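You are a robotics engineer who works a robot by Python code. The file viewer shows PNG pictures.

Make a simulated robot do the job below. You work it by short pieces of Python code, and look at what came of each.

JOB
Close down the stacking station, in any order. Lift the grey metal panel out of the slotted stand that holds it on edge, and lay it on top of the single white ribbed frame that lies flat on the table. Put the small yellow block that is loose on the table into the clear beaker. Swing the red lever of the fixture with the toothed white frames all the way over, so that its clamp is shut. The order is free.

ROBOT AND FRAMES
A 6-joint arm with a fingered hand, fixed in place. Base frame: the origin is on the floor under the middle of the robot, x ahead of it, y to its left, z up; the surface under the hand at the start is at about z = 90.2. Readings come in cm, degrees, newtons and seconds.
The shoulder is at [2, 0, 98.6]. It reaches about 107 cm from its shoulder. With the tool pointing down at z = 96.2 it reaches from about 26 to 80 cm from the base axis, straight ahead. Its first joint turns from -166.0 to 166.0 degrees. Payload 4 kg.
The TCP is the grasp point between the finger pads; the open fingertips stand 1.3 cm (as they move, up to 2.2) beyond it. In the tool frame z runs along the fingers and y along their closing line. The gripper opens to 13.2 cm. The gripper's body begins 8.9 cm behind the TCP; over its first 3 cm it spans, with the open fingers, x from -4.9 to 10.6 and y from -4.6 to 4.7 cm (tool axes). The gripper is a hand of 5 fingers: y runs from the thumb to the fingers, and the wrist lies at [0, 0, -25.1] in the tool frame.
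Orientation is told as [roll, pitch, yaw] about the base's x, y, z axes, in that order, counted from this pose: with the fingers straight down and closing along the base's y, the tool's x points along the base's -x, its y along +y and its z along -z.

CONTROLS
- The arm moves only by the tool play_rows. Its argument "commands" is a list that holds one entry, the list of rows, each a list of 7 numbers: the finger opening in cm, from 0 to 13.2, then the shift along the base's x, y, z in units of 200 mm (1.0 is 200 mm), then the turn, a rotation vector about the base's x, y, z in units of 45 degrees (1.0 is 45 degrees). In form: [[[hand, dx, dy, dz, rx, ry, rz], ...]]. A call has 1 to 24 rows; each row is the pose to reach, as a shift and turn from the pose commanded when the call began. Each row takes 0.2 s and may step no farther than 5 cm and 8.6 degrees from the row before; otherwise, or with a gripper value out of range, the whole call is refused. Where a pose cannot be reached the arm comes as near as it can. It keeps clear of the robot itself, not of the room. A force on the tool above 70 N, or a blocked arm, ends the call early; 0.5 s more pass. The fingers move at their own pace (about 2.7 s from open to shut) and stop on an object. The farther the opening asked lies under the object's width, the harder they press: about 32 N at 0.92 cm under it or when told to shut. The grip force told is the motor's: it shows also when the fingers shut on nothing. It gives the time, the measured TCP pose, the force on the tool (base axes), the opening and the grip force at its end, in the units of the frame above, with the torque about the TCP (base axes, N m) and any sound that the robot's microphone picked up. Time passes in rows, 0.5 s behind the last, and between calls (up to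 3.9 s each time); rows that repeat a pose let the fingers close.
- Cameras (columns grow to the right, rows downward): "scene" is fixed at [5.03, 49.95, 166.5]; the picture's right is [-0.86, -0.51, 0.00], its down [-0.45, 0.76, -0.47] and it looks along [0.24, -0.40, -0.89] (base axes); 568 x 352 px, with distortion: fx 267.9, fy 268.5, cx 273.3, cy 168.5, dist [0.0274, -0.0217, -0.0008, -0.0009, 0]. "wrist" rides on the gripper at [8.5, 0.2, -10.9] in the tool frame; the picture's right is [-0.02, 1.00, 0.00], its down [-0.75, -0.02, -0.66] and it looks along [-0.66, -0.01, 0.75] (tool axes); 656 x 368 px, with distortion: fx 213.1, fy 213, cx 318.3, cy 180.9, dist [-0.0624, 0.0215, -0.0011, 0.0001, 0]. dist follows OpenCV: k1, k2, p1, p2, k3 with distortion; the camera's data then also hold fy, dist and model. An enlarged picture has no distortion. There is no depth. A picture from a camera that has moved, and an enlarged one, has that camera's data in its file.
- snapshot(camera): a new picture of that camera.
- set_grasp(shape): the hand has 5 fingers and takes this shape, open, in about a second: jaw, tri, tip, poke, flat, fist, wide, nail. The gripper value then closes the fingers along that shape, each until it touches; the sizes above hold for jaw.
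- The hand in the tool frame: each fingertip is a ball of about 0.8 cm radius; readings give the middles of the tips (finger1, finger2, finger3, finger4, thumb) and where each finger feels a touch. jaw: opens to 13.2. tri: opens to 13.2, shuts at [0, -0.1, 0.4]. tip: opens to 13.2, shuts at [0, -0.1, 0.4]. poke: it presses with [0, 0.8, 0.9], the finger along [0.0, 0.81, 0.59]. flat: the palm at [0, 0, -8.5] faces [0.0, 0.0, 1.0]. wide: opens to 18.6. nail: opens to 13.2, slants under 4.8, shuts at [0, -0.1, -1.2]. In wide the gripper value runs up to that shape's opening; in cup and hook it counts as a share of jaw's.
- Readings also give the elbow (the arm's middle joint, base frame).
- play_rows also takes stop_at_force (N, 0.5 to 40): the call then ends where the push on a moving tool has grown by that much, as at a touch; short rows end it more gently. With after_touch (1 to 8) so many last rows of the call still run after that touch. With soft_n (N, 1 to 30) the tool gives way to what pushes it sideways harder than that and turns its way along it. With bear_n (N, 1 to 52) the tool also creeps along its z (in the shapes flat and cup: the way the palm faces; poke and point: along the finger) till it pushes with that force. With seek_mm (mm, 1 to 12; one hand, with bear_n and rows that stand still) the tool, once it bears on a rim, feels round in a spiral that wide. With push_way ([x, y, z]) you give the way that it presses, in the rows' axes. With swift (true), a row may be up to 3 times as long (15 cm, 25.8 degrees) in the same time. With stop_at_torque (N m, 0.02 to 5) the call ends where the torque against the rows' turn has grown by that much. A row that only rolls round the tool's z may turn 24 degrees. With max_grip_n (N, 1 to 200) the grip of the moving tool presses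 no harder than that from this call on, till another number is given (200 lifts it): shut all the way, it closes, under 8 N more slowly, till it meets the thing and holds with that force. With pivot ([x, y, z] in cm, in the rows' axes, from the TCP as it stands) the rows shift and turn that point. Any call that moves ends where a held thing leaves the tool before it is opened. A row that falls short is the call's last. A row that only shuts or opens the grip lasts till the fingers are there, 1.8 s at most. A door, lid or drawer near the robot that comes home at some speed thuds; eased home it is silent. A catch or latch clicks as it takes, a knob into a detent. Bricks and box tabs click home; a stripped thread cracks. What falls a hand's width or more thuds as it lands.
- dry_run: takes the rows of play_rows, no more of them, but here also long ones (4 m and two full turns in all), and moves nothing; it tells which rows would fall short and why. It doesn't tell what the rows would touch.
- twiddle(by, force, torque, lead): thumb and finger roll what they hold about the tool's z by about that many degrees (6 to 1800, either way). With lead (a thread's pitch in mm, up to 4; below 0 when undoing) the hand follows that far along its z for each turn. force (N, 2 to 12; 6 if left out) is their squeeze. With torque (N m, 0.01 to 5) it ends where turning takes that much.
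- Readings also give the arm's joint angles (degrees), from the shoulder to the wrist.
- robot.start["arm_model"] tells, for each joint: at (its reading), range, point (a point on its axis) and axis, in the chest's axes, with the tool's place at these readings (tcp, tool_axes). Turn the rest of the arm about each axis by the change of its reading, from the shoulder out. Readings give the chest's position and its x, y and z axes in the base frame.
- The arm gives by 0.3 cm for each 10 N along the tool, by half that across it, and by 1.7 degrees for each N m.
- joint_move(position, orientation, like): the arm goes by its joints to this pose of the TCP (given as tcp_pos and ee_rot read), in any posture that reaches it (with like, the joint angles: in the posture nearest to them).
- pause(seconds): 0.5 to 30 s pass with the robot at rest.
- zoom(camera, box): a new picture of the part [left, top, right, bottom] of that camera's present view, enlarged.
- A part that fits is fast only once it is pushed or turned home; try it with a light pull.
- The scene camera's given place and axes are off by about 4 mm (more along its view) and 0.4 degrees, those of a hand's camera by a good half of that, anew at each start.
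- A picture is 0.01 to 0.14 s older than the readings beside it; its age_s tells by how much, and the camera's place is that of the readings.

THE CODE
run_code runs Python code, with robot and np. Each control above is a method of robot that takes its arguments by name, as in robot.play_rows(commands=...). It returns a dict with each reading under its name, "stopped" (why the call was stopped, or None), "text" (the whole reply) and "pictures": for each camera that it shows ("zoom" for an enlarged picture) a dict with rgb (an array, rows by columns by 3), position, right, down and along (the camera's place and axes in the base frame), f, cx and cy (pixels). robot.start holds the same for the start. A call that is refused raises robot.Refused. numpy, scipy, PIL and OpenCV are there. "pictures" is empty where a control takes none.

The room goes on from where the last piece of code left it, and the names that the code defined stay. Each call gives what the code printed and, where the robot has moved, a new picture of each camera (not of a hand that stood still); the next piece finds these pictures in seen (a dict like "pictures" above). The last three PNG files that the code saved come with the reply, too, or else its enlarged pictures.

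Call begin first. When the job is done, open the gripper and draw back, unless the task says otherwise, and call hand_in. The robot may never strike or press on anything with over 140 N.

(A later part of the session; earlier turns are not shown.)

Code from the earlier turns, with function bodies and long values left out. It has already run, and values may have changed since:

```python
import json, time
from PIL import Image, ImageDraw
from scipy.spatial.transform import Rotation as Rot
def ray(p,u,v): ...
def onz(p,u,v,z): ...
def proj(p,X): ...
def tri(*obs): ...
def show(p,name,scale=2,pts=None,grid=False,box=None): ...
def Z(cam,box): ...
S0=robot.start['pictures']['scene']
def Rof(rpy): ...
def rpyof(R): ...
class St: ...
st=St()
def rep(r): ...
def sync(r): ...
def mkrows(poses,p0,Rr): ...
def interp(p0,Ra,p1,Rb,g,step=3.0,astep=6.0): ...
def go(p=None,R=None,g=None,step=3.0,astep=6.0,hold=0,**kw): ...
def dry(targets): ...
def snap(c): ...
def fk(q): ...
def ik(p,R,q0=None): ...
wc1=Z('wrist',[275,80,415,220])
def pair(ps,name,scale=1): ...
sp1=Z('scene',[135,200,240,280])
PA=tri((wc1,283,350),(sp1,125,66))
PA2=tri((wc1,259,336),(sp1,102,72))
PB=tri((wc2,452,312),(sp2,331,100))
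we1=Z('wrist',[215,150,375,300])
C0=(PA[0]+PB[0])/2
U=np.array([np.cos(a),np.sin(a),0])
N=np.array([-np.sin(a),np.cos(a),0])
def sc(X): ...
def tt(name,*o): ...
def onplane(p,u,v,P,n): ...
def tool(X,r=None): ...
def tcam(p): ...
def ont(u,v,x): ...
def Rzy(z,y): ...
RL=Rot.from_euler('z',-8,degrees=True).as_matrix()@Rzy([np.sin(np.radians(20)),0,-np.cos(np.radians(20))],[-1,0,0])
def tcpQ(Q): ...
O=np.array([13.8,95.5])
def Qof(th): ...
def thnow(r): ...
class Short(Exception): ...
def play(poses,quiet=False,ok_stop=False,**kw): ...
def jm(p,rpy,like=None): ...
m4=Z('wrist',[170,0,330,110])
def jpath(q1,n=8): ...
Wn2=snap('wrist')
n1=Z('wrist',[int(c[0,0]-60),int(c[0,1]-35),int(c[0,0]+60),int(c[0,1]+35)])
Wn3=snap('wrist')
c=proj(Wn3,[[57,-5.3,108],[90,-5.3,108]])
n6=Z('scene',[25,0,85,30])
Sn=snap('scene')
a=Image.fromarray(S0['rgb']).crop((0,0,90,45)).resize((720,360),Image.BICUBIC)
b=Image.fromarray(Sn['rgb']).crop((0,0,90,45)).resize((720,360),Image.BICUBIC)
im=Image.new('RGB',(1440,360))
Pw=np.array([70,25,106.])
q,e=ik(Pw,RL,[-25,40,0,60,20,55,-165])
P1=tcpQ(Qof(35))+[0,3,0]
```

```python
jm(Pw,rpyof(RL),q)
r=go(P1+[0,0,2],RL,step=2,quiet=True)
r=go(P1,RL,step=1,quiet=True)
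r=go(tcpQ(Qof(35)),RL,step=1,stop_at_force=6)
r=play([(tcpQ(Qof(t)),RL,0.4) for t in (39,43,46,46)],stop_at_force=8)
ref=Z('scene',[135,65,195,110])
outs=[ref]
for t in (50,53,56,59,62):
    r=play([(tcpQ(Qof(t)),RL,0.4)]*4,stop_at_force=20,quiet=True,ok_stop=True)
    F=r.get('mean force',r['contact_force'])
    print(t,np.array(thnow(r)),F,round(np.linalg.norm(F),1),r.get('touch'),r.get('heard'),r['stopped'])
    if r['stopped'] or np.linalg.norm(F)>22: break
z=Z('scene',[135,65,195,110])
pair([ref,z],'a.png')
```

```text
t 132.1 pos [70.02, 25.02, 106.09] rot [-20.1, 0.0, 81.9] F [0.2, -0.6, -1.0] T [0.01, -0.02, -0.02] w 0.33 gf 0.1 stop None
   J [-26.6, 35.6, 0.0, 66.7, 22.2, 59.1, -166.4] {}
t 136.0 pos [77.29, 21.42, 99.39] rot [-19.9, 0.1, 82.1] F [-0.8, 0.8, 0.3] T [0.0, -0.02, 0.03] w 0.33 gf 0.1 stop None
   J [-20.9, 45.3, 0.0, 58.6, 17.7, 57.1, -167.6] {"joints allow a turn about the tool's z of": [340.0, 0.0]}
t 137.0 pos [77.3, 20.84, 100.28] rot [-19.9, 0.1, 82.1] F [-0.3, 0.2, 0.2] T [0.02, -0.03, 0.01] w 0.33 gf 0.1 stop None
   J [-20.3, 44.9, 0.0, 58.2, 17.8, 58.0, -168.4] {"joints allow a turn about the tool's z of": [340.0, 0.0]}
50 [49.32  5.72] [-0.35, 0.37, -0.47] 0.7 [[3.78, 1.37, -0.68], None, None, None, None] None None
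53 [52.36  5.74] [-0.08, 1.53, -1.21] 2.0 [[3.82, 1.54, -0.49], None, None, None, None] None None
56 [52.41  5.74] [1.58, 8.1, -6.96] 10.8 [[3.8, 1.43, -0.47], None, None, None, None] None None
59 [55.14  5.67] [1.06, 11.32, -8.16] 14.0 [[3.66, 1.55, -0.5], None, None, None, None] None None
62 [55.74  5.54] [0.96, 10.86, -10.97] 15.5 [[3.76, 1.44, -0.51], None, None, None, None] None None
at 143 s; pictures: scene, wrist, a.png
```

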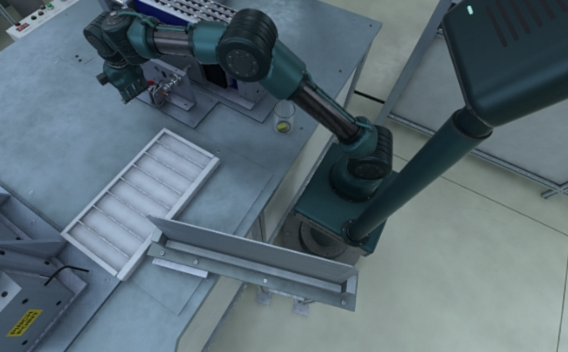

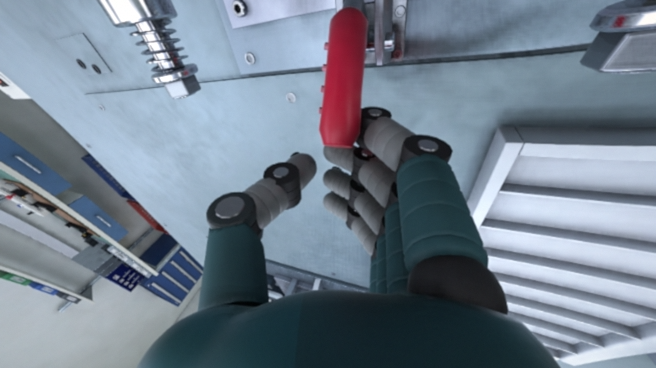

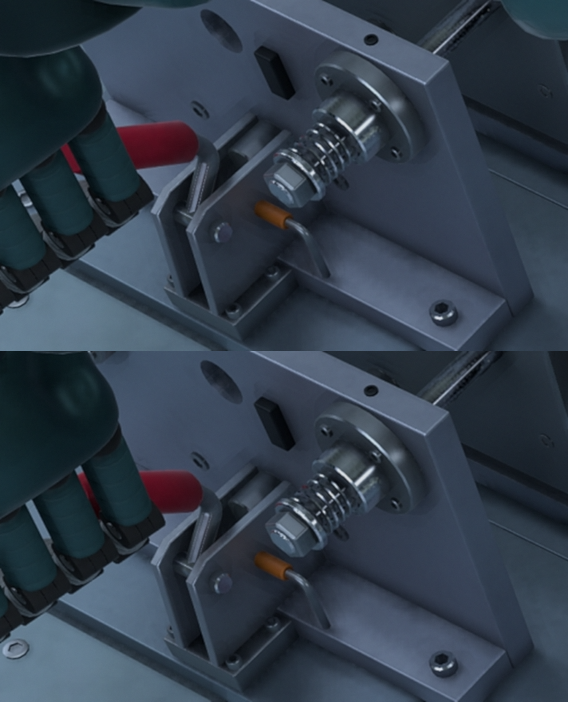

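```python
def Qof2(th,dr=0.3):
    Q=Qof(th);d=Q[1:]-O;d/=np.linalg.norm(d);return Q+np.r_[0,d*dr]
for t in (65,68,71,74,77,80):
    r=play([(tcpQ(Qof2(t)),RL,0.4)]*4,stop_at_force=20,quiet=True,ok_stop=True)
    F=r.get('mean force',r['contact_force'])
    print(t,np.array(thnow(r)),F,round(np.linalg.norm(F),1),r.get('touch'),r.get('heard'),r['stopped'])
    if r['stopped'] or np.linalg.norm(F)>30: break
z=Z('scene',[135,65,195,110]);z2_=Z('scene',[0,0,75,45])
pair([z,z2_],'a.png')
```

```text
65 [60.35  5.73] [0.53, 10.5, -13.01] 16.7 [[3.82, 1.58, -0.46], None, None, None, None] None None
68 [62.04  5.63] [0.08, 10.03, -13.96] 17.2 [[3.83, 1.54, -0.54], None, None, None, None] None None
71 [71.04  6.02] [0.16, 4.91, -6.56] 8.2 None None None
74 [73.36  5.97] [0.56, 0.7, -0.35] 1.0 None None None
77 [75.27  5.89] [1.65, 9.23, -2.59] 9.7 [[4.02, 1.42, -0.42], None, None, None, None] None None
80 [75.87  5.76] [2.4, 14.09, -4.37] 14.9 [[3.98, 1.45, -0.42], None, None, None, None] None None
at 149 s; pictures: scene, wrist, a.png
```

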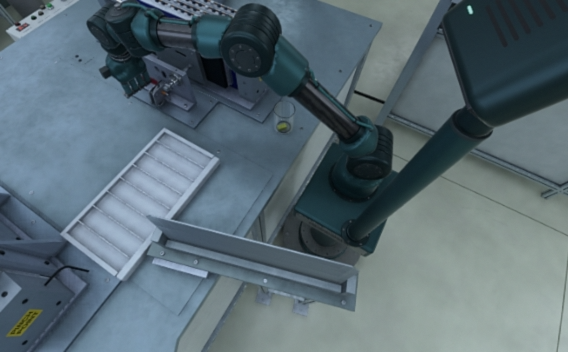

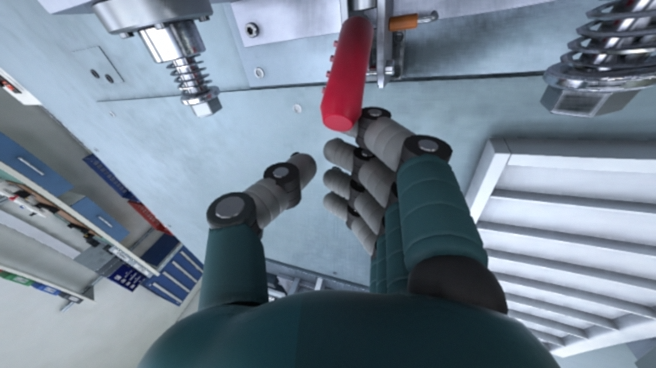

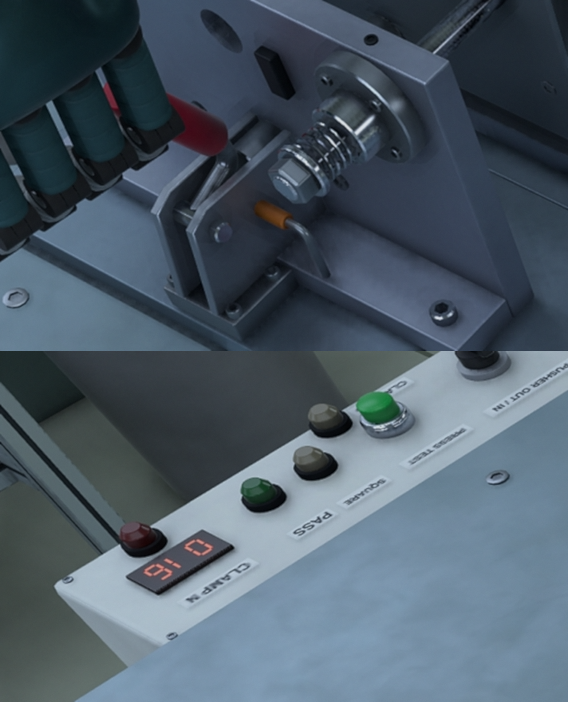

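```python
zref=z
for t in (83,86,89):
    r=play([(tcpQ(Qof2(t)),RL,0.4)]*4,stop_at_force=20,quiet=True,ok_stop=True)
    F=r.get('mean force',r['contact_force'])
    print(t,np.array(thnow(r)),F,round(np.linalg.norm(F),1),r.get('touch'),r.get('heard'),r['stopped'])
    if r['stopped'] or np.linalg.norm(F)>25: break
z=Z('scene',[135,65,195,110]);z2_=Z('scene',[0,0,75,45])
pair([zref,z,z2_],'a.png')
```

```text
83 [76.7   5.75] [3.73, 22.19, -6.18] 23.3 [[3.88, 1.48, -0.3], None, None, None, None] None None
86 [78.34  5.62] [5.55, 28.08, -9.73] 30.2 [[3.91, 1.39, -0.26], None, None, None, None] None None
at 152 s; pictures: scene, wrist, a.png
```

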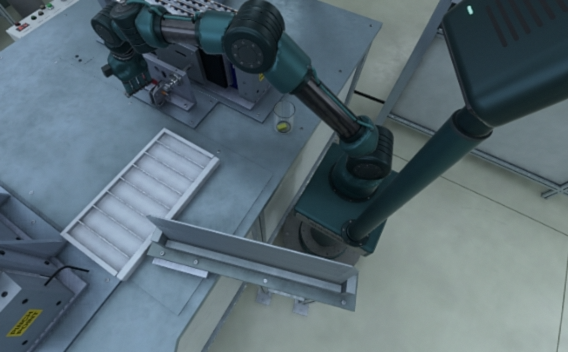

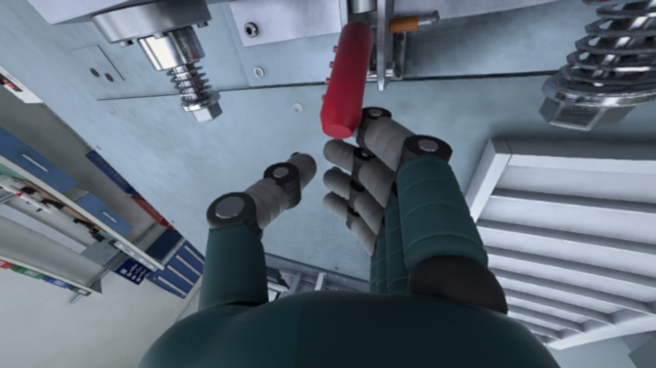

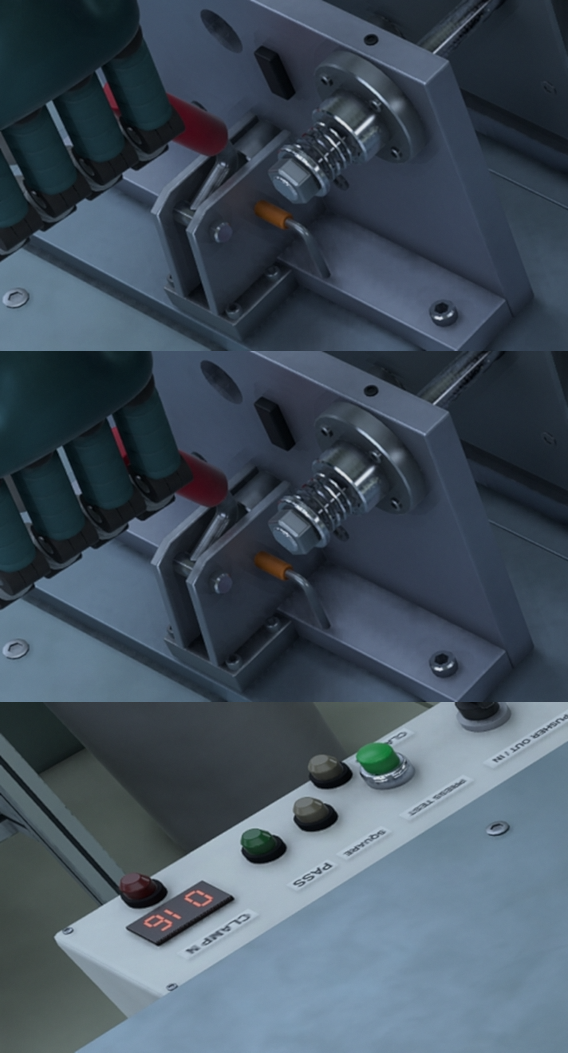

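```python
zend=z
r=play([(tcpQ(Qof2(t)),RL,0.4) for t in (80,75,70,66,62,62)])
r=go(st.p+[0,4.5,0],step=1.5)
r=go(Pw,RL,step=2)
q,e=ik([50,24,120],[0,-8,30],[-25,10,0,80,10,80,-100]);print(q,e);jpath(q,5)
jm([50,24,120],[0,-8,30],q)
z=Z('scene',[135,65,195,110]);z2_=Z('scene',[0,0,75,45])
pair([zend,z,z2_],'a.png')
Wo=snap('wrist')
c=proj(Wo,[75.5,12,98])[0];print(c)
o1=Z('wrist',[int(c[0]-55),int(c[1]-32),int(c[0]+55),int(c[1]+32)]);show(o1,'b.png',1)
```

```text
t 153.2 pos [77.41, 19.5, 101.34] rot [-20.0, 0.0, 82.1] F [-0.6, -0.4, 1.2] T [-0.01, 0.02, -0.02] w 0.37 gf 0.0 stop None
   J [-19.2, 44.3, 0.0, 57.6, 17.7, 59.0, -169.5] {"joints allow a turn about the tool's z of": [340.0, 0.0]}
t 154.3 pos [77.27, 23.98, 101.26] rot [-20.0, 0.0, 82.1] F [0.2, 0.3, -0.6] T [-0.02, -0.03, 0.02] w 0.31 gf 0.0 stop None
   J [-23.2, 47.1, 0.0, 52.2, 22.0, 61.7, -169.9] {"joints allow a turn about the tool's z of": [340.0, 0.0]}
t 155.8 pos [69.87, 24.8, 105.91] rot [-20.1, -0.1, 82.0] F [-0.4, 0.6, 0.5] T [0.01, -0.02, -0.01] w 0.31 gf 0.0 stop None
   J [-26.5, 35.4, 0.0, 67.4, 21.9, 58.6, -166.1] {"joints allow a turn about the tool's z of": [340.0, 0.0]}
[-25.7   13.34   0.    78.26  -3.6   80.4  -90.71] 7.853908027074668e-13
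[ 69.84  24.88 105.81] [-20.04   0.02  82.  ]
[ 65.43  25.57 109.68] [-15.23  -6.46  69.49]
[ 60.58  25.67 113.39] [-9.31 -9.73 56.35]
[ 55.4   25.14 116.85] [-3.81 -9.96 43.04]
[ 50.  24. 120.] [-0. -8. 30.]
t 158.2 pos [49.99, 23.88, 120.01] rot [0.0, -8.2, 29.9] F [-0.3, 0.5, -0.2] T [0.03, 0.01, -0.01] w 0.31 gf 0.1 stop None
   J [-25.5, 13.1, 0.0, 78.6, -4.4, 80.2, -90.1] {}
[201.44 147.07]
at 158 s; pictures: scene, wrist, a.png, b.png
```

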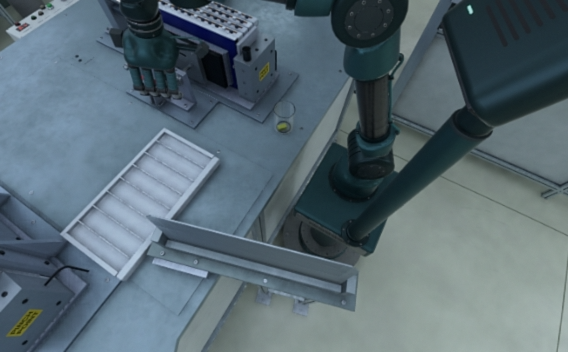

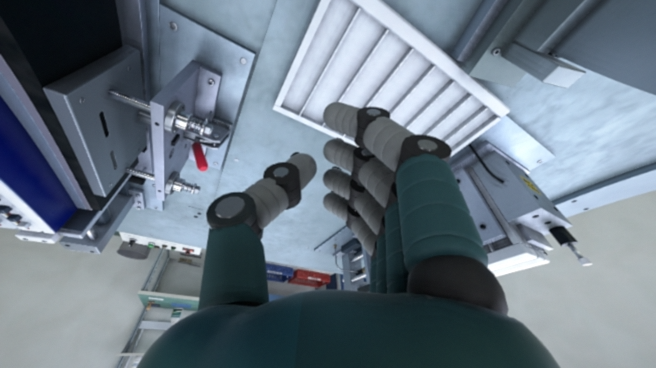

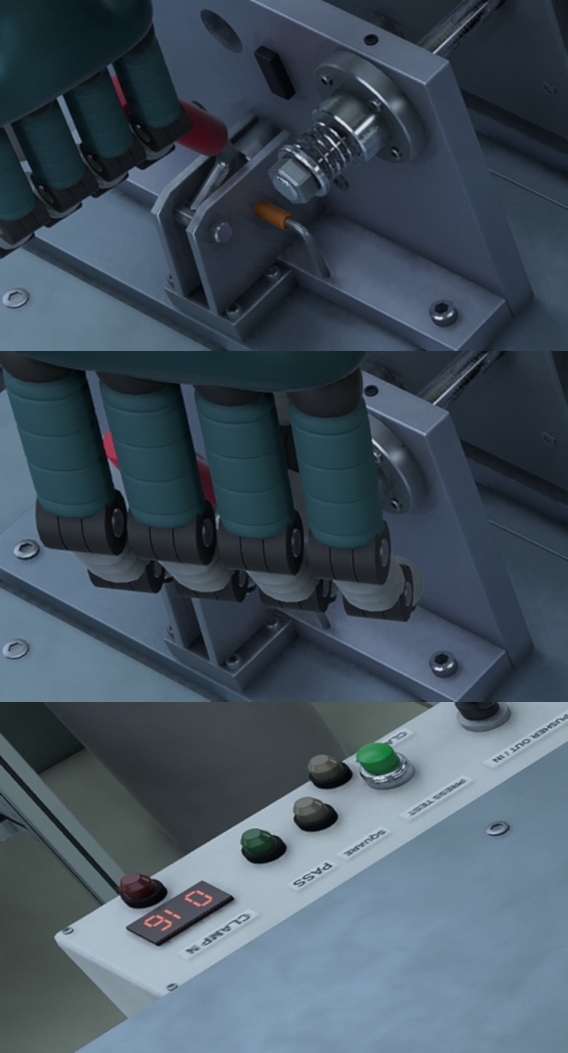

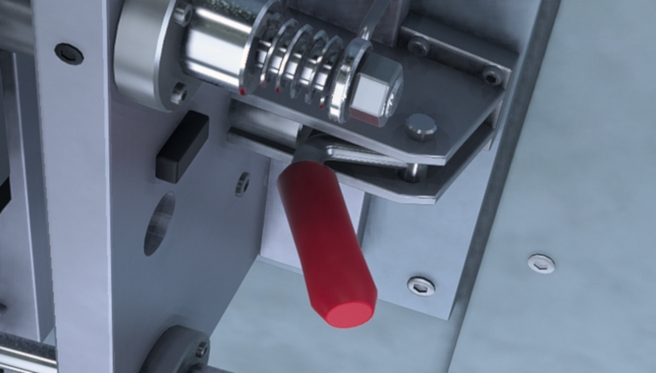

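```python
r=go(g=13.2,hold=1,quiet=True)
q,e=ik([48,32,108],[0,0,30],[-30,20,0,80,0,70,-90]);print(q,e);jpath(q,4)
jm([48,32,108],[0,0,30],q)
Wp=snap('wrist'); show(Wp,'a.png',2)
c=proj(Wp,[64,40,92.4])[0];print(c)
p1=Z('wrist',[int(c[0]-90),int(c[1]-60),int(c[0]+90),int(c[1]+42)]);show(p1,'b.png',1.5)
p2=Z('scene',[95,120,225,200]);show(p2,'c.png',1.7)
```

```text
[-34.8   21.83   0.    84.4   -0.01  73.76 -85.2 ] 2.7611586694508366e-12
[ 49.96  23.91 120.04] [ 0.17 -8.11 30.07]
[ 49.71  26.79 116.07] [ 0.54 -5.4  30.  ]
[ 49.05  29.5  112.05] [ 0.48 -2.68 29.98]
[ 48.  32. 108.] [ 0. -0. 30.]
t 162.2 pos [48.14, 31.99, 107.97] rot [-0.1, 0.2, 30.0] F [-0.1, 0.0, 0.8] T [-0.05, 0.0, -0.02] w 13.21 gf 0.1 stop None
   J [-34.9, 21.9, 0.0, 84.4, 0.4, 74.0, -85.4] {}
[314.23 194.33]
at 162 s; pictures: scene, wrist, a.png, b.png, c.png
```

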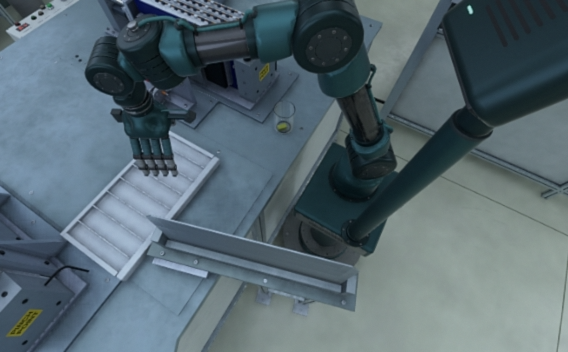

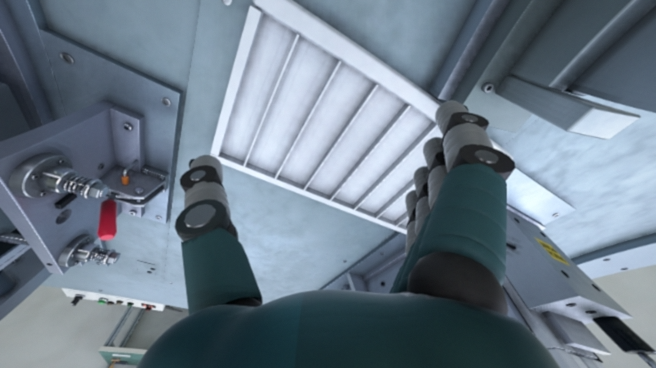

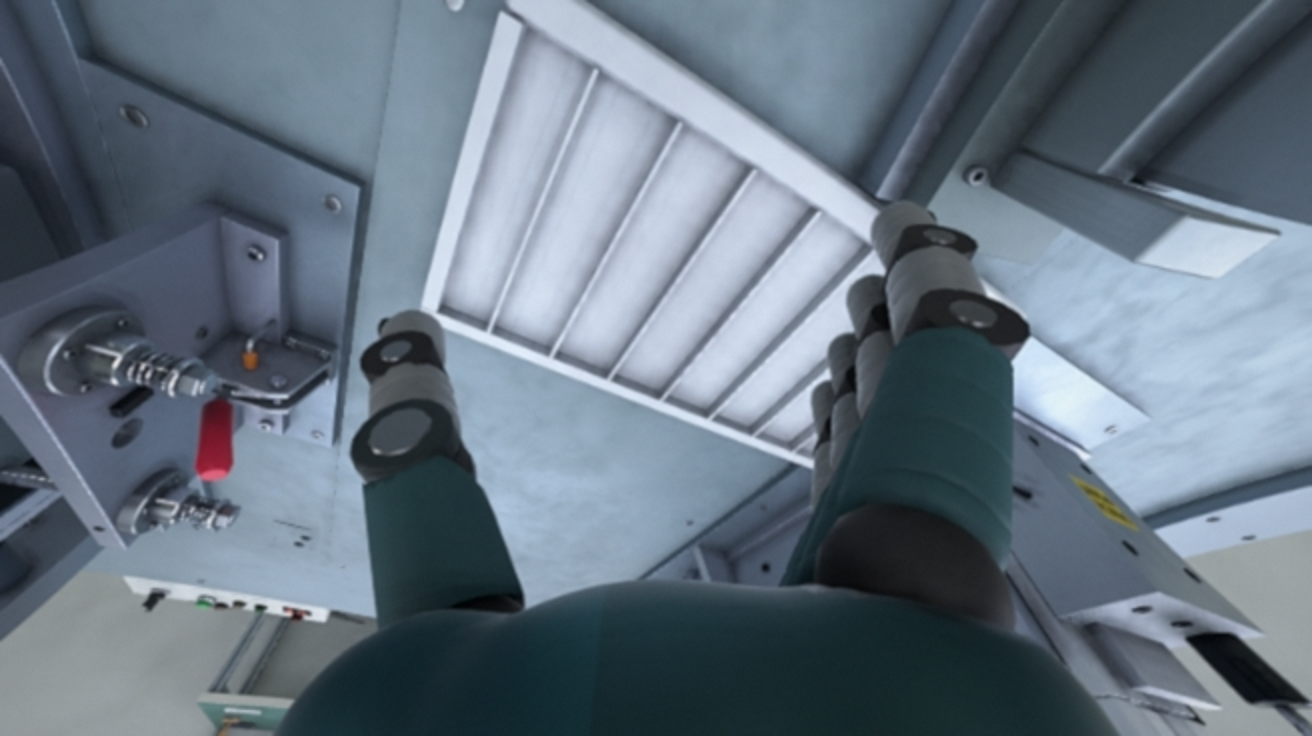

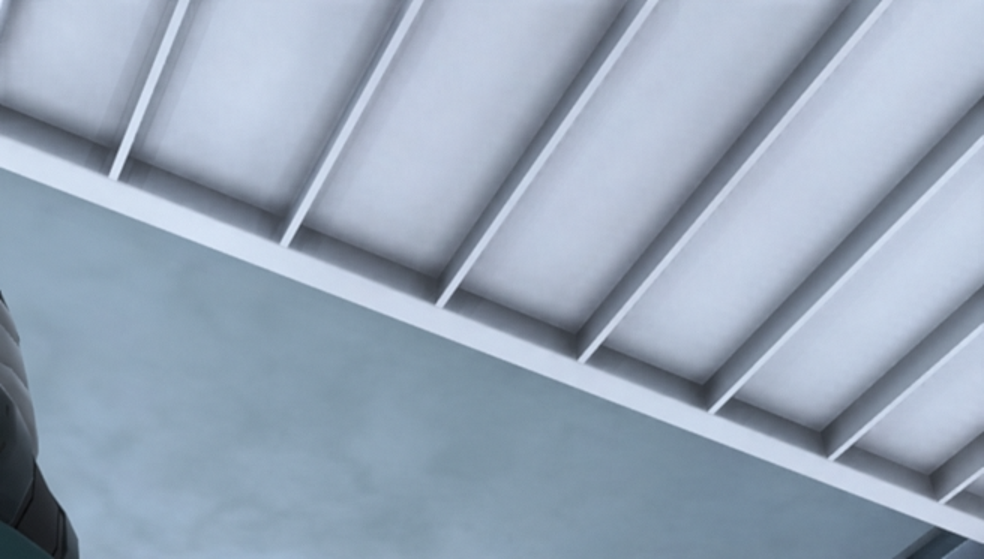

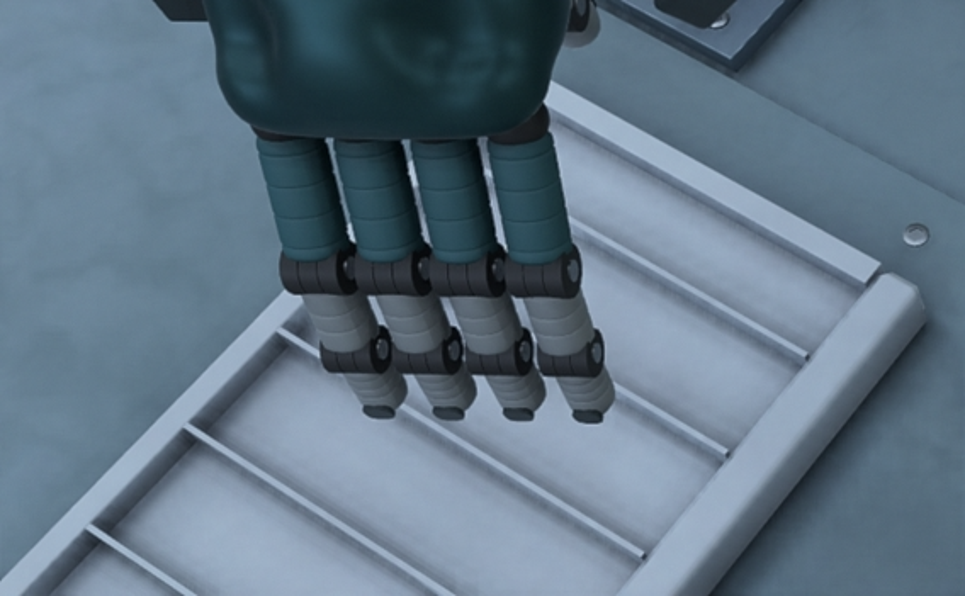

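```python
Sp=seen['scene']
hb=Z('scene',[85,60,205,150]); Php=np.array(st.r['tcp_pos']);Rhp=Rof(st.r['ee_rot'])
r=go([46,33,110],[0,0,115],step=2,hold=1)
Wq=snap('wrist'); 
c=proj(Wq,[39,48,99])[0];print(c)
q1=Z('wrist',[int(c[0]-100),int(c[1]-75),int(c[0]+130),int(c[1]+75)])
hb2=Z('scene',[100,60,220,150]); Php2=np.array(st.r['tcp_pos']);Rhp2=Rof(st.r['ee_rot'])
show(q1,'a.png',1.8);pair([hb,hb2],'b.png')
```

```text
t 165.5 pos [45.76, 33.06, 109.84] rot [0.3, -0.2, 114.8] F [0.1, 0.4, -0.5] T [-0.02, -0.02, 0.0] w 13.21 gf 0.1 stop None
   J [-36.7, 20.0, 0.0, 84.1, -1.0, 76.1, -167.2] {"joints allow a turn about the tool's z of": [340.0, 0.0]}
[319.74 208.45]
at 166 s; pictures: scene, wrist, a.png, b.png
```

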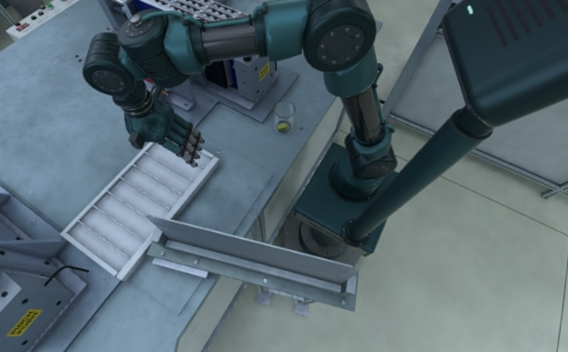

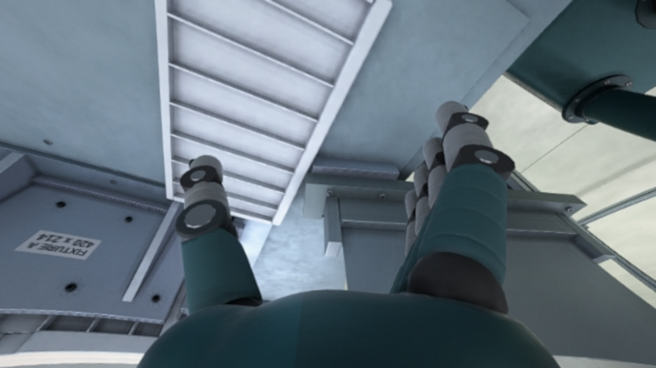

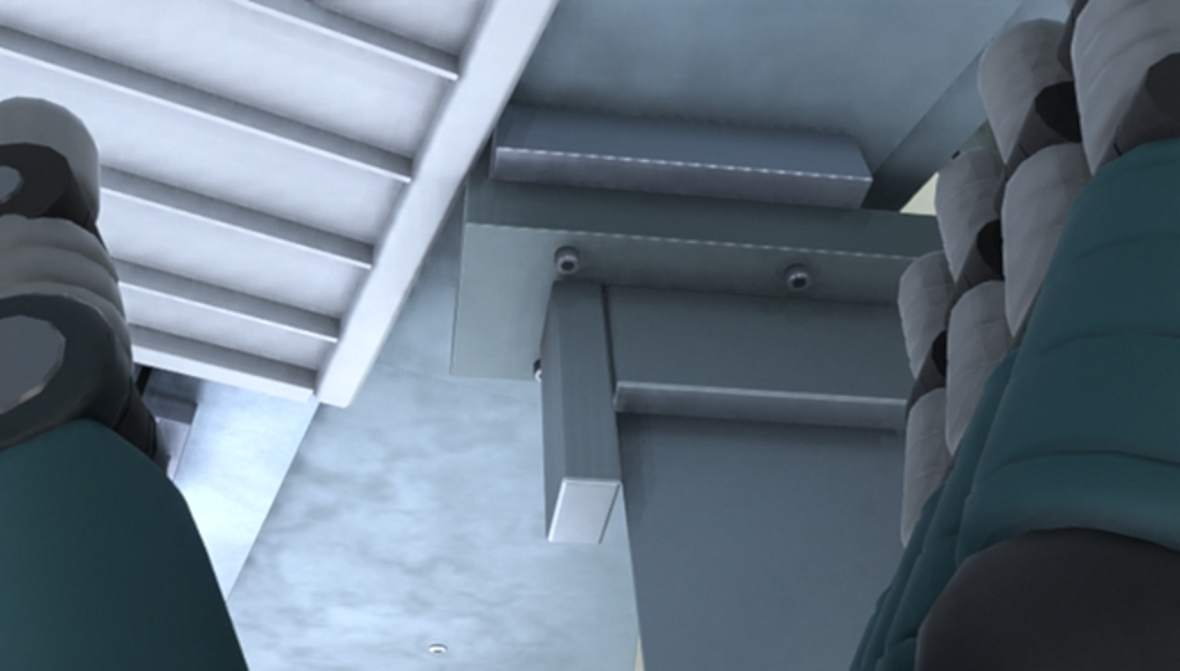

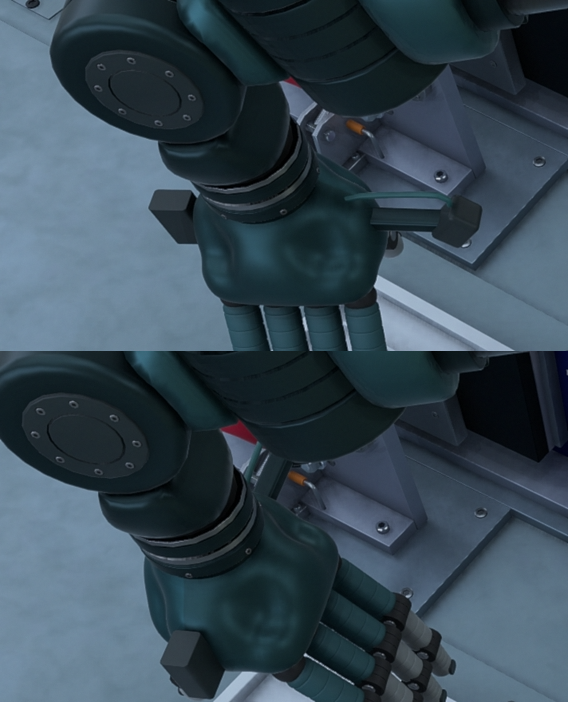

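```python
k=1/1.8
tt('base near top',(q1,465*k,222*k),(wc1,186,168))
tt('base near bottom',(q1,468*k,175*k),(wc1,188,153))
tt('base far top',(q1,451*k,374*k),(sp1,107,238))
tt('post near outer',(q1,565*k,479*k),(wc1,228,238),(we1,231,297))
tt('post far outer',(q1,548*k,541*k),(sp1,122,175))
tt('rail top',(q1,618*k,382*k),(we1,277,232))
tt('spacer',(q1,497*k,148*k),(wc1,192,137))
# panel side edge line: intersect planes
def lineplane(p,a,b):
    o,d1=ray(p,*a);_,d2=ray(p,*b);n=np.cross(d1,d2);return o,n/np.linalg.norm(n)
o,n=lineplane(sp1,(102,73),(205,174))
for uv in [(627*k,545*k),(644*k,668*k)]: print('edge',sc(onplane(q1,*uv,o,n)))
for uv in [(259,272),(259,335)]: print('edge',sc(onplane(wc1,*uv,o,n)))
def intool(p,P,R):
    q=dict(p);q['position']=(np.array(p['position'])-P)@R
    for kk in ('right','down','along'): q[kk]=np.array(p[kk])@R
    return q
h1=intool(hb,Php,Rhp);h2=intool(hb2,Php2,Rhp2)
print('bracket',tri((h1,168,200),(h2,180,647-351)), onplane(h1,148,207,np.array([0,1.2,0]),np.array([0,1.,0])),onplane(h1,178,243,np.array([0,1.2,0]),np.array([0,1.,0])))
print('cam',onplane(h1,480,215,np.array([0,1.,0]),np.array([0,1.,0])))
print('near rail', [onz(q1,u*k,v*k,92.4) for u,v in [(557,2),(346,406),(487,2),(318,400)]])
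print('far rim', [onz(p1,u/1.5,v/1.5,92.4) for u,v in [(0,167),(984,545),(113,179),(941,502)]])
```

```text
base near top [41.89 46.74 95.6 ] stand coords [26.95 -3.73 95.6 ] [0.07 0.07]
base near bottom [41.92 46.64 92.97] stand coords [26.95 -3.83 92.97] [0.06 0.06]
base far top [39.13 55.58 95.38] stand coords [26.86  5.54 95.38] [0.02 0.02]
post near outer [ 37.56  48.24 104.34] stand coords [ 23.24  -1.04 104.34] [0.13 0.14 0.15]
post far outer [ 36.36  52.09 104.41] stand coords [ 23.19   3.   104.41] [0.02 0.02]
rail top [ 35.65  47.48 100.59] stand coords [ 21.19  -1.21 100.59] [0.02 0.02]
spacer [41.38 44.99 92.92] stand coords [25.96 -5.26 92.92] [0.08 0.08]
edge [ 20.9    0.93 105.54]
edge [ 20.82   0.67 109.55]
edge [ 21.22   0.62 107.52]
edge [ 21.12   0.13 114.74]
bracket (array([ -5.68,   0.06, -13.39]), array([0.06, 0.06])) [ -6.05   1.2  -14.1 ] [ -6.06   1.2  -10.97]
cam [ 11.55   1.   -13.42]
near rail [array([41.81, 38.82, 92.4 ]), array([41.88, 63.58, 92.4 ]), array([44.02, 39.78, 92.4 ]), array([43.31, 63.66, 92.4 ])]
far rim [array([65.14, 24.44, 92.4 ]), array([65.14, 62.48, 92.4 ]), array([63.99, 27.42, 92.4 ]), array([63.88, 59.09, 92.4 ])]
at 166 s; pictures: none, as the robot has not moved
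```

```python
def RT(th): 
    a=np.radians(th);return Rzy([np.sin(a),0,-np.cos(a)],[-np.cos(a),0,-np.sin(a)])
Lg=19.5;XF=64.4;ZF=92.5
q=np.array([-32,35,0,60,0,85,-148.])
for ph,th in [(0,0),(10,0),(20,5),(30,10),(45,20),(60,30),(75,42),(85,50),(85,35),(85,20)]:
    a=np.radians(ph);P=np.array([XF-Lg*np.sin(a),39,ZF+Lg*np.cos(a)]);R=RT(th);P=P-R[:,2]*0.35
    q,e=ik(P,R,q);print(ph,th,P,q,round(e,2))
G=C0-4*U+0.1*N;G[2]=115.2
q=np.array([-75,10,0,90,0,80,-30.])
for dz in (0,5,12):
    q,e=ik(G+[0,0,dz],[0,0,16.76],q);print(G+[0,0,dz],q,e,fk(q)[2][3])
```

```text
0 0 [ 64.4   39.   112.35] [ -31.99   56.83    0.     11.52   -0.    110.09 -148.02] 1.36
10 0 [ 61.01  39.   112.05] [ -33.44   48.52    0.     29.16    0.    102.31 -146.57] 0.0
20 5 [ 57.7   39.   111.17] [ -39.66   38.07    0.     51.69   31.62   84.99 -172.  ] 0.51
30 10 [ 54.59  39.   109.73] [ -42.01   30.76    0.     67.54   23.29   72.91 -160.8 ] 0.0
45 20 [ 50.49  39.   106.62] [ -47.96   23.16    0.     87.45   24.97   53.03 -154.23] 0.0
60 30 [ 47.34  39.   102.55] [ -54.61   20.31    0.    102.67   29.7    34.66 -147.34] 0.0
75 42 [45.33 39.   97.81] [ -62.01   22.54    0.    115.39   37.78   15.35 -137.17] 0.0
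85 50 [44.71 39.   94.42] [ -66.39   27.45    0.    121.54   44.7     3.9  -128.08] 0.0
85 35 [44.77 39.   94.49] [ -59.12   24.16    0.    114.64   31.27   18.54 -137.07] 0.0
85 20 [44.85 39.   94.53] [ -51.7    24.59    0.    106.35   19.07   34.81 -141.22] 0.0
[ 11.15  41.48 115.2 ] [-77.48   3.37   0.    98.44  -0.01  78.19 -29.28] 1.0905998479976972e-10 [  3.39   6.54 143.7 ]
[ 11.15  41.48 120.2 ] [-77.48   3.21   0.    90.65  -0.02  86.14 -29.27] 2.4204424129745847e-11 [  3.36   6.42 143.72]
[ 11.15  41.48 127.2 ] [-77.49   4.55   0.    77.75   0.01  97.7  -29.29] 2.3256336688732593e-13 [  3.59   7.45 143.55]
at 166 s; pictures: none, as the robot has not moved
```

```python
q,e=ik([40,30,126],[0,0,60],[-38,10,0,75,0,95,-110]);print(q,e);jpath(q,4)
jm([40,30,126],[0,0,60],q)
Gh=G+[0,0,9]-3*N
q,e=ik(Gh,[0,0,16.76],[-77,4,0,80,0,95,-30]);print(q,e);jpath(q,5)
jm(Gh,[0,0,16.76],q)
r=go(g=5,hold=1)
Wr=snap('wrist')
show(Wr,'a.png',2,pts=[PA[0],PB[0],PA2[0],C0,C0-4*U])
```

```text
[ -38.26   12.35    0.     69.54    0.01   98.12 -111.76] 2.400513237652874e-11
[ 45.8   33.   109.96] [  0.25  -0.19 114.86]
[ 44.37  32.38 115.42] [ 0.15  0.   96.59]
[ 42.43  31.39 120.79] [ 0.04  0.05 78.3 ]
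[ 40.  30. 126.] [-0. -0. 60.]
t 167.6 pos [40.07, 30.01, 126.04] rot [0.2, -0.1, 60.0] F [-0.5, -0.2, 0.0] T [0.01, 0.02, -0.01] w 13.21 gf 0.1 stop None
   J [-38.3, 12.3, 0.0, 69.7, 0.3, 98.1, -112.0] {}
[-75.38   0.4    0.    87.48   0.03  92.12 -31.42] 1.9207923589707767e-13
[ 39.95  29.97 125.94] [ 0.08  0.08 59.99]
[ 33.23  34.19 125.69] [ 0.03  0.07 49.18]
[ 26.16  37.03 125.32] [-0.    0.05 38.38]
[ 19.    38.48 124.82] [-0.01  0.02 27.57]
[ 12.02  38.61 124.2 ] [ 0.    0.   16.76]
Traceback (most recent call last):
  File "code49", line 5, in <module>
    jm(Gh,[0,0,16.76],q)
    ~~^^^^^^^^^^^^^^^^^^
  File "code35", line 20, in jm
    r=robot.joint_move(position=[float(x) for x in p],orientation=[float(x) for x in rpy],**kw); sync(r); rep(r); return r
Refused: it found no way there; nothing moved
at 168 s; pictures: scene, wrist
```

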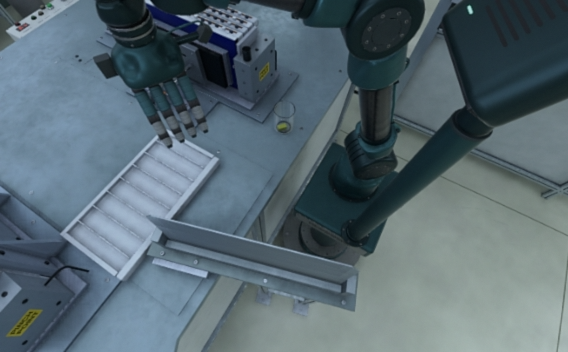

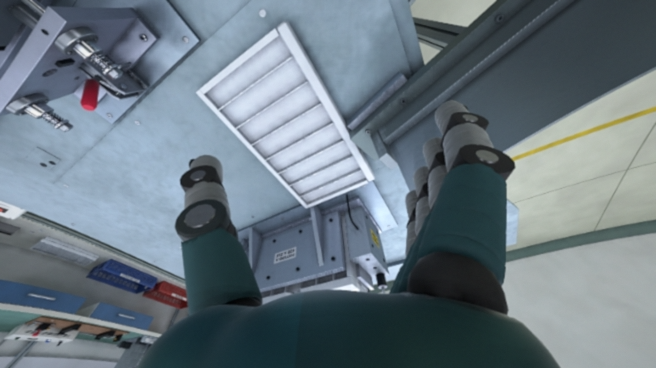

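```python
def dryt(targets):
    ps=[(np.array(p,float),Rof(R) if np.ndim(R)==1 else R,st.g) for p,R in targets]
    r=robot.dry_run(commands=[mkrows(ps,st.p,st.R)]); return r['text'].split('\nfingertips')[0]
for s in (8,4,0,-2,-4):
  for z in (115.4,121,127):
    P=C0+s*U;P[2]=z
    print(s,z,P,dryt([([30,38,126],[0,0,40]),(P,[0,0,16.76])]))
```

```text
8 115.4 [ 22.67  44.85 115.4 ] would fall short: row 2 (row 2: the arm would meet the robot's body; short by 6.1 cm and 10.0 degrees; no clear posture reaches the last pose from here; it does with the tool turned by [-14.0, -4.0, 0.0] degrees about the base axes)
8 121 [ 22.67  44.85 121.  ] would fall short: row 2 (row 2: the arm would meet the robot's body; short by 3.8 cm and 8.0 degrees; no clear posture reaches the last pose from here; it does with the tool turned by [-14.0, -4.0, 0.0] degrees about the base axes)
8 127 [ 22.67  44.85 127.  ] would fall short: row 2 (row 2: the arm would meet the robot's body; short by 3.7 cm and 8.0 degrees; no clear posture reaches the last pose from here; it does with the tool turned by [7.0, 13.0, 0.0] degrees about the base axes)
4 115.4 [ 18.84  43.69 115.4 ] would fall short: row 2 (row 2: the arm would meet the robot's body; short by 9.1 cm and 13.0 degrees; no clear posture reaches the last pose from here; it does with the tool turned by [-14.0, -4.0, 0.0] degrees about the base axes)
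4 121 [ 18.84  43.69 121.  ] would fall short: row 2 (row 2: the arm would meet the robot's body; short by 6.7 cm and 12.0 degrees; no clear posture reaches the last pose from here; it does with the tool turned by [-14.0, -4.0, 0.0] degrees about the base axes)
4 127 [ 18.84  43.69 127.  ] would fall short: row 2 (row 2: the arm would meet the robot's body; short by 6.4 cm and 12.0 degrees; no clear posture reaches the last pose from here; it does with the tool turned by [-14.0, -4.0, 0.0] degrees about the base axes)
0 115.4 [ 15.01  42.54 115.4 ] would fall short: row 2 (row 2: the arm would meet the robot's body; short by 10.6 cm and 13.0 degrees; no clear posture reaches the last pose from here; it does with the tool turned by [-14.0, -4.0, 0.0] degrees about the base axes)
0 121 [ 15.01  42.54 121.  ] would fall short: row 2 (row 2: the arm would meet the robot's body; short by 9.2 cm and 13.0 degrees; no clear posture reaches the last pose from here; it does with the tool turned by [14.0, 4.0, 0.0] degrees about the base axes)
0 127 [ 15.01  42.54 127.  ] would fall short: row 2 (row 2: the arm would meet the robot's body; short by 9.3 cm and 14.0 degrees; no clear posture reaches the last pose from here; it does with the tool turned by [29.0, 9.0, 0.0] degrees about the base axes)
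-2 115.4 [ 13.1   41.96 115.4 ] would fall short: row 2 (row 2: the arm would meet the robot's body; short by 12.2 cm and 14.0 degrees; no clear posture reaches the last pose from here; it does with the tool turned by [-14.0, -4.0, 0.0] degrees about the base axes)
-2 121 [ 13.1   41.96 121.  ] would fall short: row 2 (row 2: the arm would meet the robot's body; short by 10.1 cm and 13.0 degrees; no clear posture reaches the last pose from here; it does with the tool turned by [14.0, 4.0, 0.0] degrees about the base axes)
-2 127 [ 13.1   41.96 127.  ] would fall short: row 2 (row 2: the arm would meet the robot's body; short by 10.7 cm and 15.0 degrees; no clear posture reaches the last pose from here; it does with the tool turned by [14.0, 4.0, 0.0] degrees about the base axes)
-4 115.4 [ 11.18  41.38 115.4 ] would fall short: row 2 (row 2: the arm would meet the robot's body; short by 13.1 cm and 14.0 degrees; no clear posture reaches the last pose from here; it does with the tool turned by [-14.0, -4.0, 0.0] degrees about the base axes)
-4 121 [ 11.18  41.38 121.  ] would fall short: row 2 (row 2: the arm would meet the robot's body; short by 11.6 cm and 14.0 degrees; no clear posture reaches the last pose from here; it does with the tool turned by [7.0, 13.0, 0.0] degrees about the base axes)
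-4 127 [ 11.18  41.38 127.  ] would fall short: row 2 (row 2: the arm would meet the robot's body; short by 12.0 cm and 15.0 degrees; no clear posture reaches the last pose from here; it does with the tool turned by [14.0, 4.0, 0.0] degrees about the base axes)
at 168 s; pictures: scene, wrist
```

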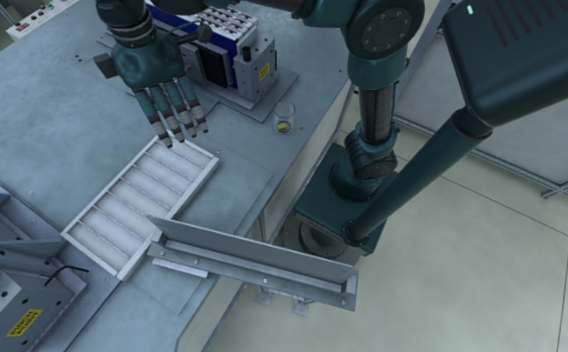

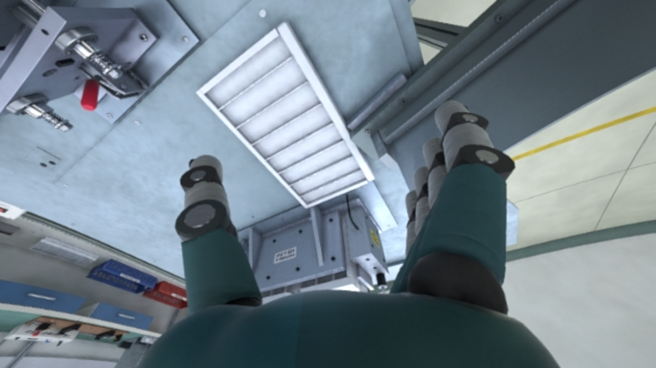

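```python
t0=time.time()
def ok(P,R,via=None):
    tg=(via or [])+[(P,R)]
    t=dryt(tg); return t
res=[]
for z in (100,115,127):
  for rad in (35,42,50,58,66):
    lo,hi=40,100
    for it in range(6):
        az=(lo+hi)/2
        P=[2+rad*np.cos(np.radians(az)),rad*np.sin(np.radians(az)),z]
        P0=[2+rad*np.cos(np.radians(35)),rad*np.sin(np.radians(35)),z]
        t=dryt([(P0,[0,0,40]),(P,[0,0,16.76])])
        if 'every row' in t: lo=az
        else: hi=az;last=t
    q,e=ik(P,[0,0,16.76],[-az,10,0,90,0,80,-40])
    print(z,rad,'azmax',round(lo,1),q,'elbow',fk(q)[2][3],last[24:75])
print(time.time()-t0)
```

```text
100 35 azmax 92.5 [-93.35   0.43   0.   127.62  -0.01  51.94 -13.41] elbow [  1.68   4.37 143.98] (row 2: the arm would meet the robot's body; short 
100 42 azmax 60.6 [-61.5    8.58   0.   117.48  -0.01  53.94 -45.26] elbow [  7.08   9.47 142.91] (row 2: the arm would meet the robot's body; short 
100 50 azmax 72.8 [-72.76  17.59   0.   104.44  -0.01  57.96 -34.01] elbow [  7.16  16.8  140.67] (row 2: the arm would meet the robot's body; short 
100 58 azmax 89.7 [-89.64  26.88   0.    89.3   -0.01  63.82 -17.13] elbow [  2.09  24.16 137.28] (row 2: the arm would meet the robot's body; short 
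100 66 azmax 99.1 [-99.02  37.28   0.    70.62  -0.01  72.1   -7.74] elbow [ -2.88  30.38 132.28] (row 2: the arm would meet the robot's body; short 
115 35 azmax 72.8 [-72.73  -5.96   0.   108.87  -0.01  77.09 -34.03] elbow [  1.73  -0.67 144.19] (row 2: the arm would meet the robot's body; short 
115 42 azmax 72.8 [-72.74   2.8    0.    99.44  -0.01  77.77 -34.02] elbow [  3.79   5.97 143.77] (row 2: the arm would meet the robot's body; short 
115 50 azmax 60.6 [-61.51  12.95   0.    86.39  -0.01  80.66 -45.25] elbow [  8.68  12.42 141.96] (row 2: the arm would meet the robot's body; short 
115 58 azmax 86.9 [-87.76  23.86   0.    69.96  -0.02  86.18 -18.99] elbow [  2.8   22.07 138.49] (row 2: the arm would meet the robot's body; short 
115 66 azmax 99.1 [-99.02  37.61   0.    45.91   0.01  96.48  -7.76] elbow [ -2.91  30.57 132.1 ] (row 2: the arm would meet the robot's body; short 
127 35 azmax 64.4 [-65.24  -5.12   0.    88.79   0.01  96.32 -41.54] elbow [  1.92  -0.03 144.2 ] (row 2: the arm would meet the robot's body; short 
127 42 azmax 65.3 [-65.25   3.87   0.    78.9    0.01  97.23 -41.53] elbow [  4.91   6.44 143.64] (row 2: the arm would meet the robot's body; short 
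127 50 azmax 63.4 [-63.39  15.06   0.    64.     0.   100.93 -43.39] elbow [  8.98  14.05 141.4 ] (row 2: the arm would meet the robot's body; short 
127 58 azmax 92.5 [-93.39  29.27   0.    40.92  -0.   109.81 -13.38] elbow [  0.42  25.71 136.24] (row 2: the arm would meet the robot's body; short 
127 66 azmax 40 [-40.91  41.76   0.    19.55  -0.01 115.   -65.85] elbow [ 27.1   21.81 129.78]  2 (row 1: joint 5 at its end (1 is at the shoulder
11.885045766830444
at 168 s; pictures: scene, wrist
```

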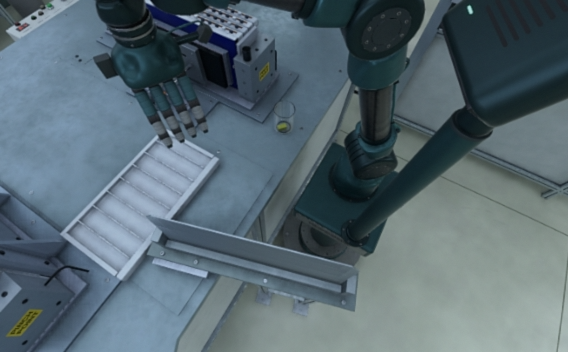

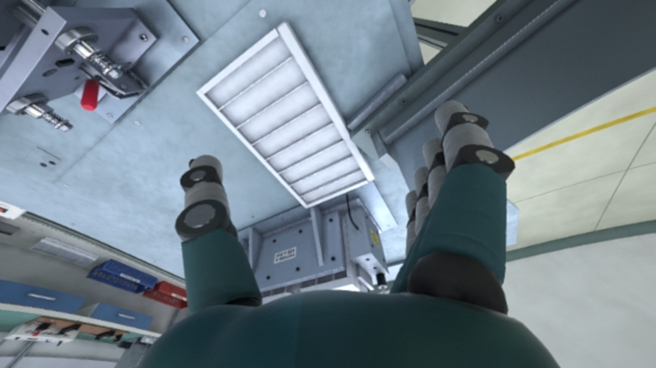

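```python
def RG(al,be):
    # panel frame (U,N,z); al: wrist toward +U ; be: wrist toward -N (thumb side)
    return Rof([0,0,16.76])@Rot.from_euler('y',al,degrees=True).as_matrix()@Rot.from_euler('x',-be,degrees=True).as_matrix()
print(RG(15,0)[:,2]@U, RG(0,15)[:,2]@N)
for s in (2,4):
  for al in (0,8,15):
    for be in (10,20,28):
        out=[];R=RG(al,be);tg=[([36,28,122],RG(0,25))]
        for z in (122,115.4,126):
            P=C0+s*U;P[2]=z
            q,e=ik(P,R,[-60,0,0,100,0,60,-40]);out.append((q[[0,1,4,5]].round(0),round(e,1)));tg.append((P,R))
        print(s,al,be,[(list(map(int,a)),float(b)) for a,b in out],dryt(tg)[:110])
```

```text
-0.2588190451025207 0.25881904510252074
2 0 10 [([-60, 5, -42, 79], 0.0), ([-64, 4, -20, 69], 0.0), ([-56, 11, -83, 82], 1.2)] would fall short: row 1, 2, 3, 4 (row 1: joint 4 at its end (1 is at the shoulder); short by 2.5 cm and 20.0 d
2 0 20 [([-55, 1, -44, 67], 0.0), ([-57, 0, -30, 58], 0.0), ([-52, 4, -64, 72], 0.0)] would fall short: row 1, 2, 3, 4 (row 1: joint 4 at its end (1 is at the shoulder); short by 2.5 cm and 20.0 d
2 0 28 [([-50, -1, -47, 58], 0.0), ([-52, -2, -36, 49], 0.0), ([-49, 0, -59, 62], 0.0)] would fall short: row 1, 2, 3, 4 (row 1: joint 4 at its end (1 is at the shoulder); short by 2.5 cm and 20.0 d
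2 8 10 [([-53, 13, -84, 77], 1.1), ([-56, 9, -47, 72], 0.0), ([-53, 11, -84, 77], 3.6)] would fall short: row 1, 2, 3, 4 (row 1: joint 4 at its end (1 is at the shoulder); short by 2.5 cm and 20.0 d
2 8 20 [([-49, 8, -71, 68], 0.0), ([-51, 5, -47, 61], 0.0), ([-49, 10, -84, 69], 1.2)] would fall short: row 1, 2, 3, 4 (row 1: joint 4 at its end (1 is at the shoulder); short by 2.5 cm and 20.0 d
2 8 28 [([-46, 4, -65, 59], 0.0), ([-47, 3, -49, 52], 0.0), ([-45, 7, -79, 61], 0.0)] would fall short: row 1, 2, 3, 4 (row 1: joint 4 at its end (1 is at the shoulder); short by 2.5 cm and 20.0 d
2 15 10 [([-51, 14, -84, 73], 3.3), ([-51, 15, -74, 73], 0.0), ([-51, 11, -84, 73], 5.8)] would fall short: row 1, 2, 3, 4 (row 1: joint 4 at its end (1 is at the shoulder); short by 2.5 cm and 20.0 d
2 15 20 [([-47, 12, -84, 65], 0.9), ([-48, 10, -63, 62], 0.0), ([-47, 10, -84, 65], 3.3)] would fall short: row 1, 2, 3, 4 (row 1: joint 4 at its end (1 is at the shoulder); short by 2.5 cm and 20.0 d
2 15 28 [([-43, 9, -79, 58], 0.0), ([-44, 7, -61, 53], 0.0), ([-43, 9, -84, 58], 1.5)] would fall short: row 1, 2, 3, 4 (row 1: joint 4 at its end (1 is at the shoulder); short by 2.5 cm and 20.0 d
4 0 10 [([-57, 7, -47, 80], 0.0), ([-61, 5, -21, 70], 0.0), ([-54, 12, -80, 82], 1.5)] would fall short: row 1, 2, 3, 4 (row 1: joint 4 at its end (1 is at the shoulder); short by 2.5 cm and 20.0 d
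4 0 20 [([-53, 3, -47, 68], 0.0), ([-55, 2, -31, 59], 0.0), ([-50, 7, -69, 72], 0.0)] would fall short: row 1, 2, 3, 4 (row 1: joint 4 at its end (1 is at the shoulder); short by 2.5 cm and 20.0 d
4 0 28 [([-48, 1, -49, 58], 0.0), ([-50, 0, -37, 50], 0.0), ([-47, 3, -61, 62], 0.0)] would fall short: row 1, 2, 3, 4 (row 1: joint 4 at its end (1 is at the shoulder); short by 2.5 cm and 20.0 d
4 8 10 [([-52, 15, -84, 77], 1.5), ([-54, 11, -49, 73], 0.0), ([-52, 13, -84, 77], 4.0)] would fall short: row 1, 2, 3, 4 (row 1: joint 4 at its end (1 is at the shoulder); short by 2.5 cm and 20.0 d
4 8 20 [([-47, 11, -75, 68], 0.0), ([-50, 7, -49, 62], 0.0), ([-47, 11, -84, 69], 1.6)] would fall short: row 1, 2, 3, 4 (row 1: joint 4 at its end (1 is at the shoulder); short by 2.5 cm and 20.0 d
4 8 28 [([-44, 6, -67, 59], 0.0), ([-46, 5, -51, 53], 0.0), ([-43, 10, -83, 61], 0.0)] would fall short: row 1, 2, 3, 4 (row 1: joint 4 at its end (1 is at the shoulder); short by 2.5 cm and 20.0 d
4 15 10 [([-50, 15, -84, 73], 3.7), ([-50, 18, -80, 73], 0.0), ([-50, 13, -84, 73], 6.2)] would fall short: row 1, 2, 3, 4 (row 1: joint 4 at its end (1 is at the shoulder); short by 2.5 cm and 20.0 d
4 15 20 [([-45, 14, -84, 65], 1.4), ([-46, 12, -66, 63], 0.0), ([-46, 11, -84, 65], 3.8)] would fall short: row 1, 2, 3, 4 (row 1: joint 4 at its end (1 is at the shoulder); short by 2.5 cm and 20.0 d
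4 15 28 [([-42, 12, -82, 58], 0.0), ([-43, 9, -63, 54], 0.0), ([-42, 10, -84, 58], 2.0)] would fall short: row 1, 2, 3, 4 (row 1: joint 4 at its end (1 is at the shoulder); short by 2.5 cm and 20.0 d
at 168 s; pictures: scene, wrist
```

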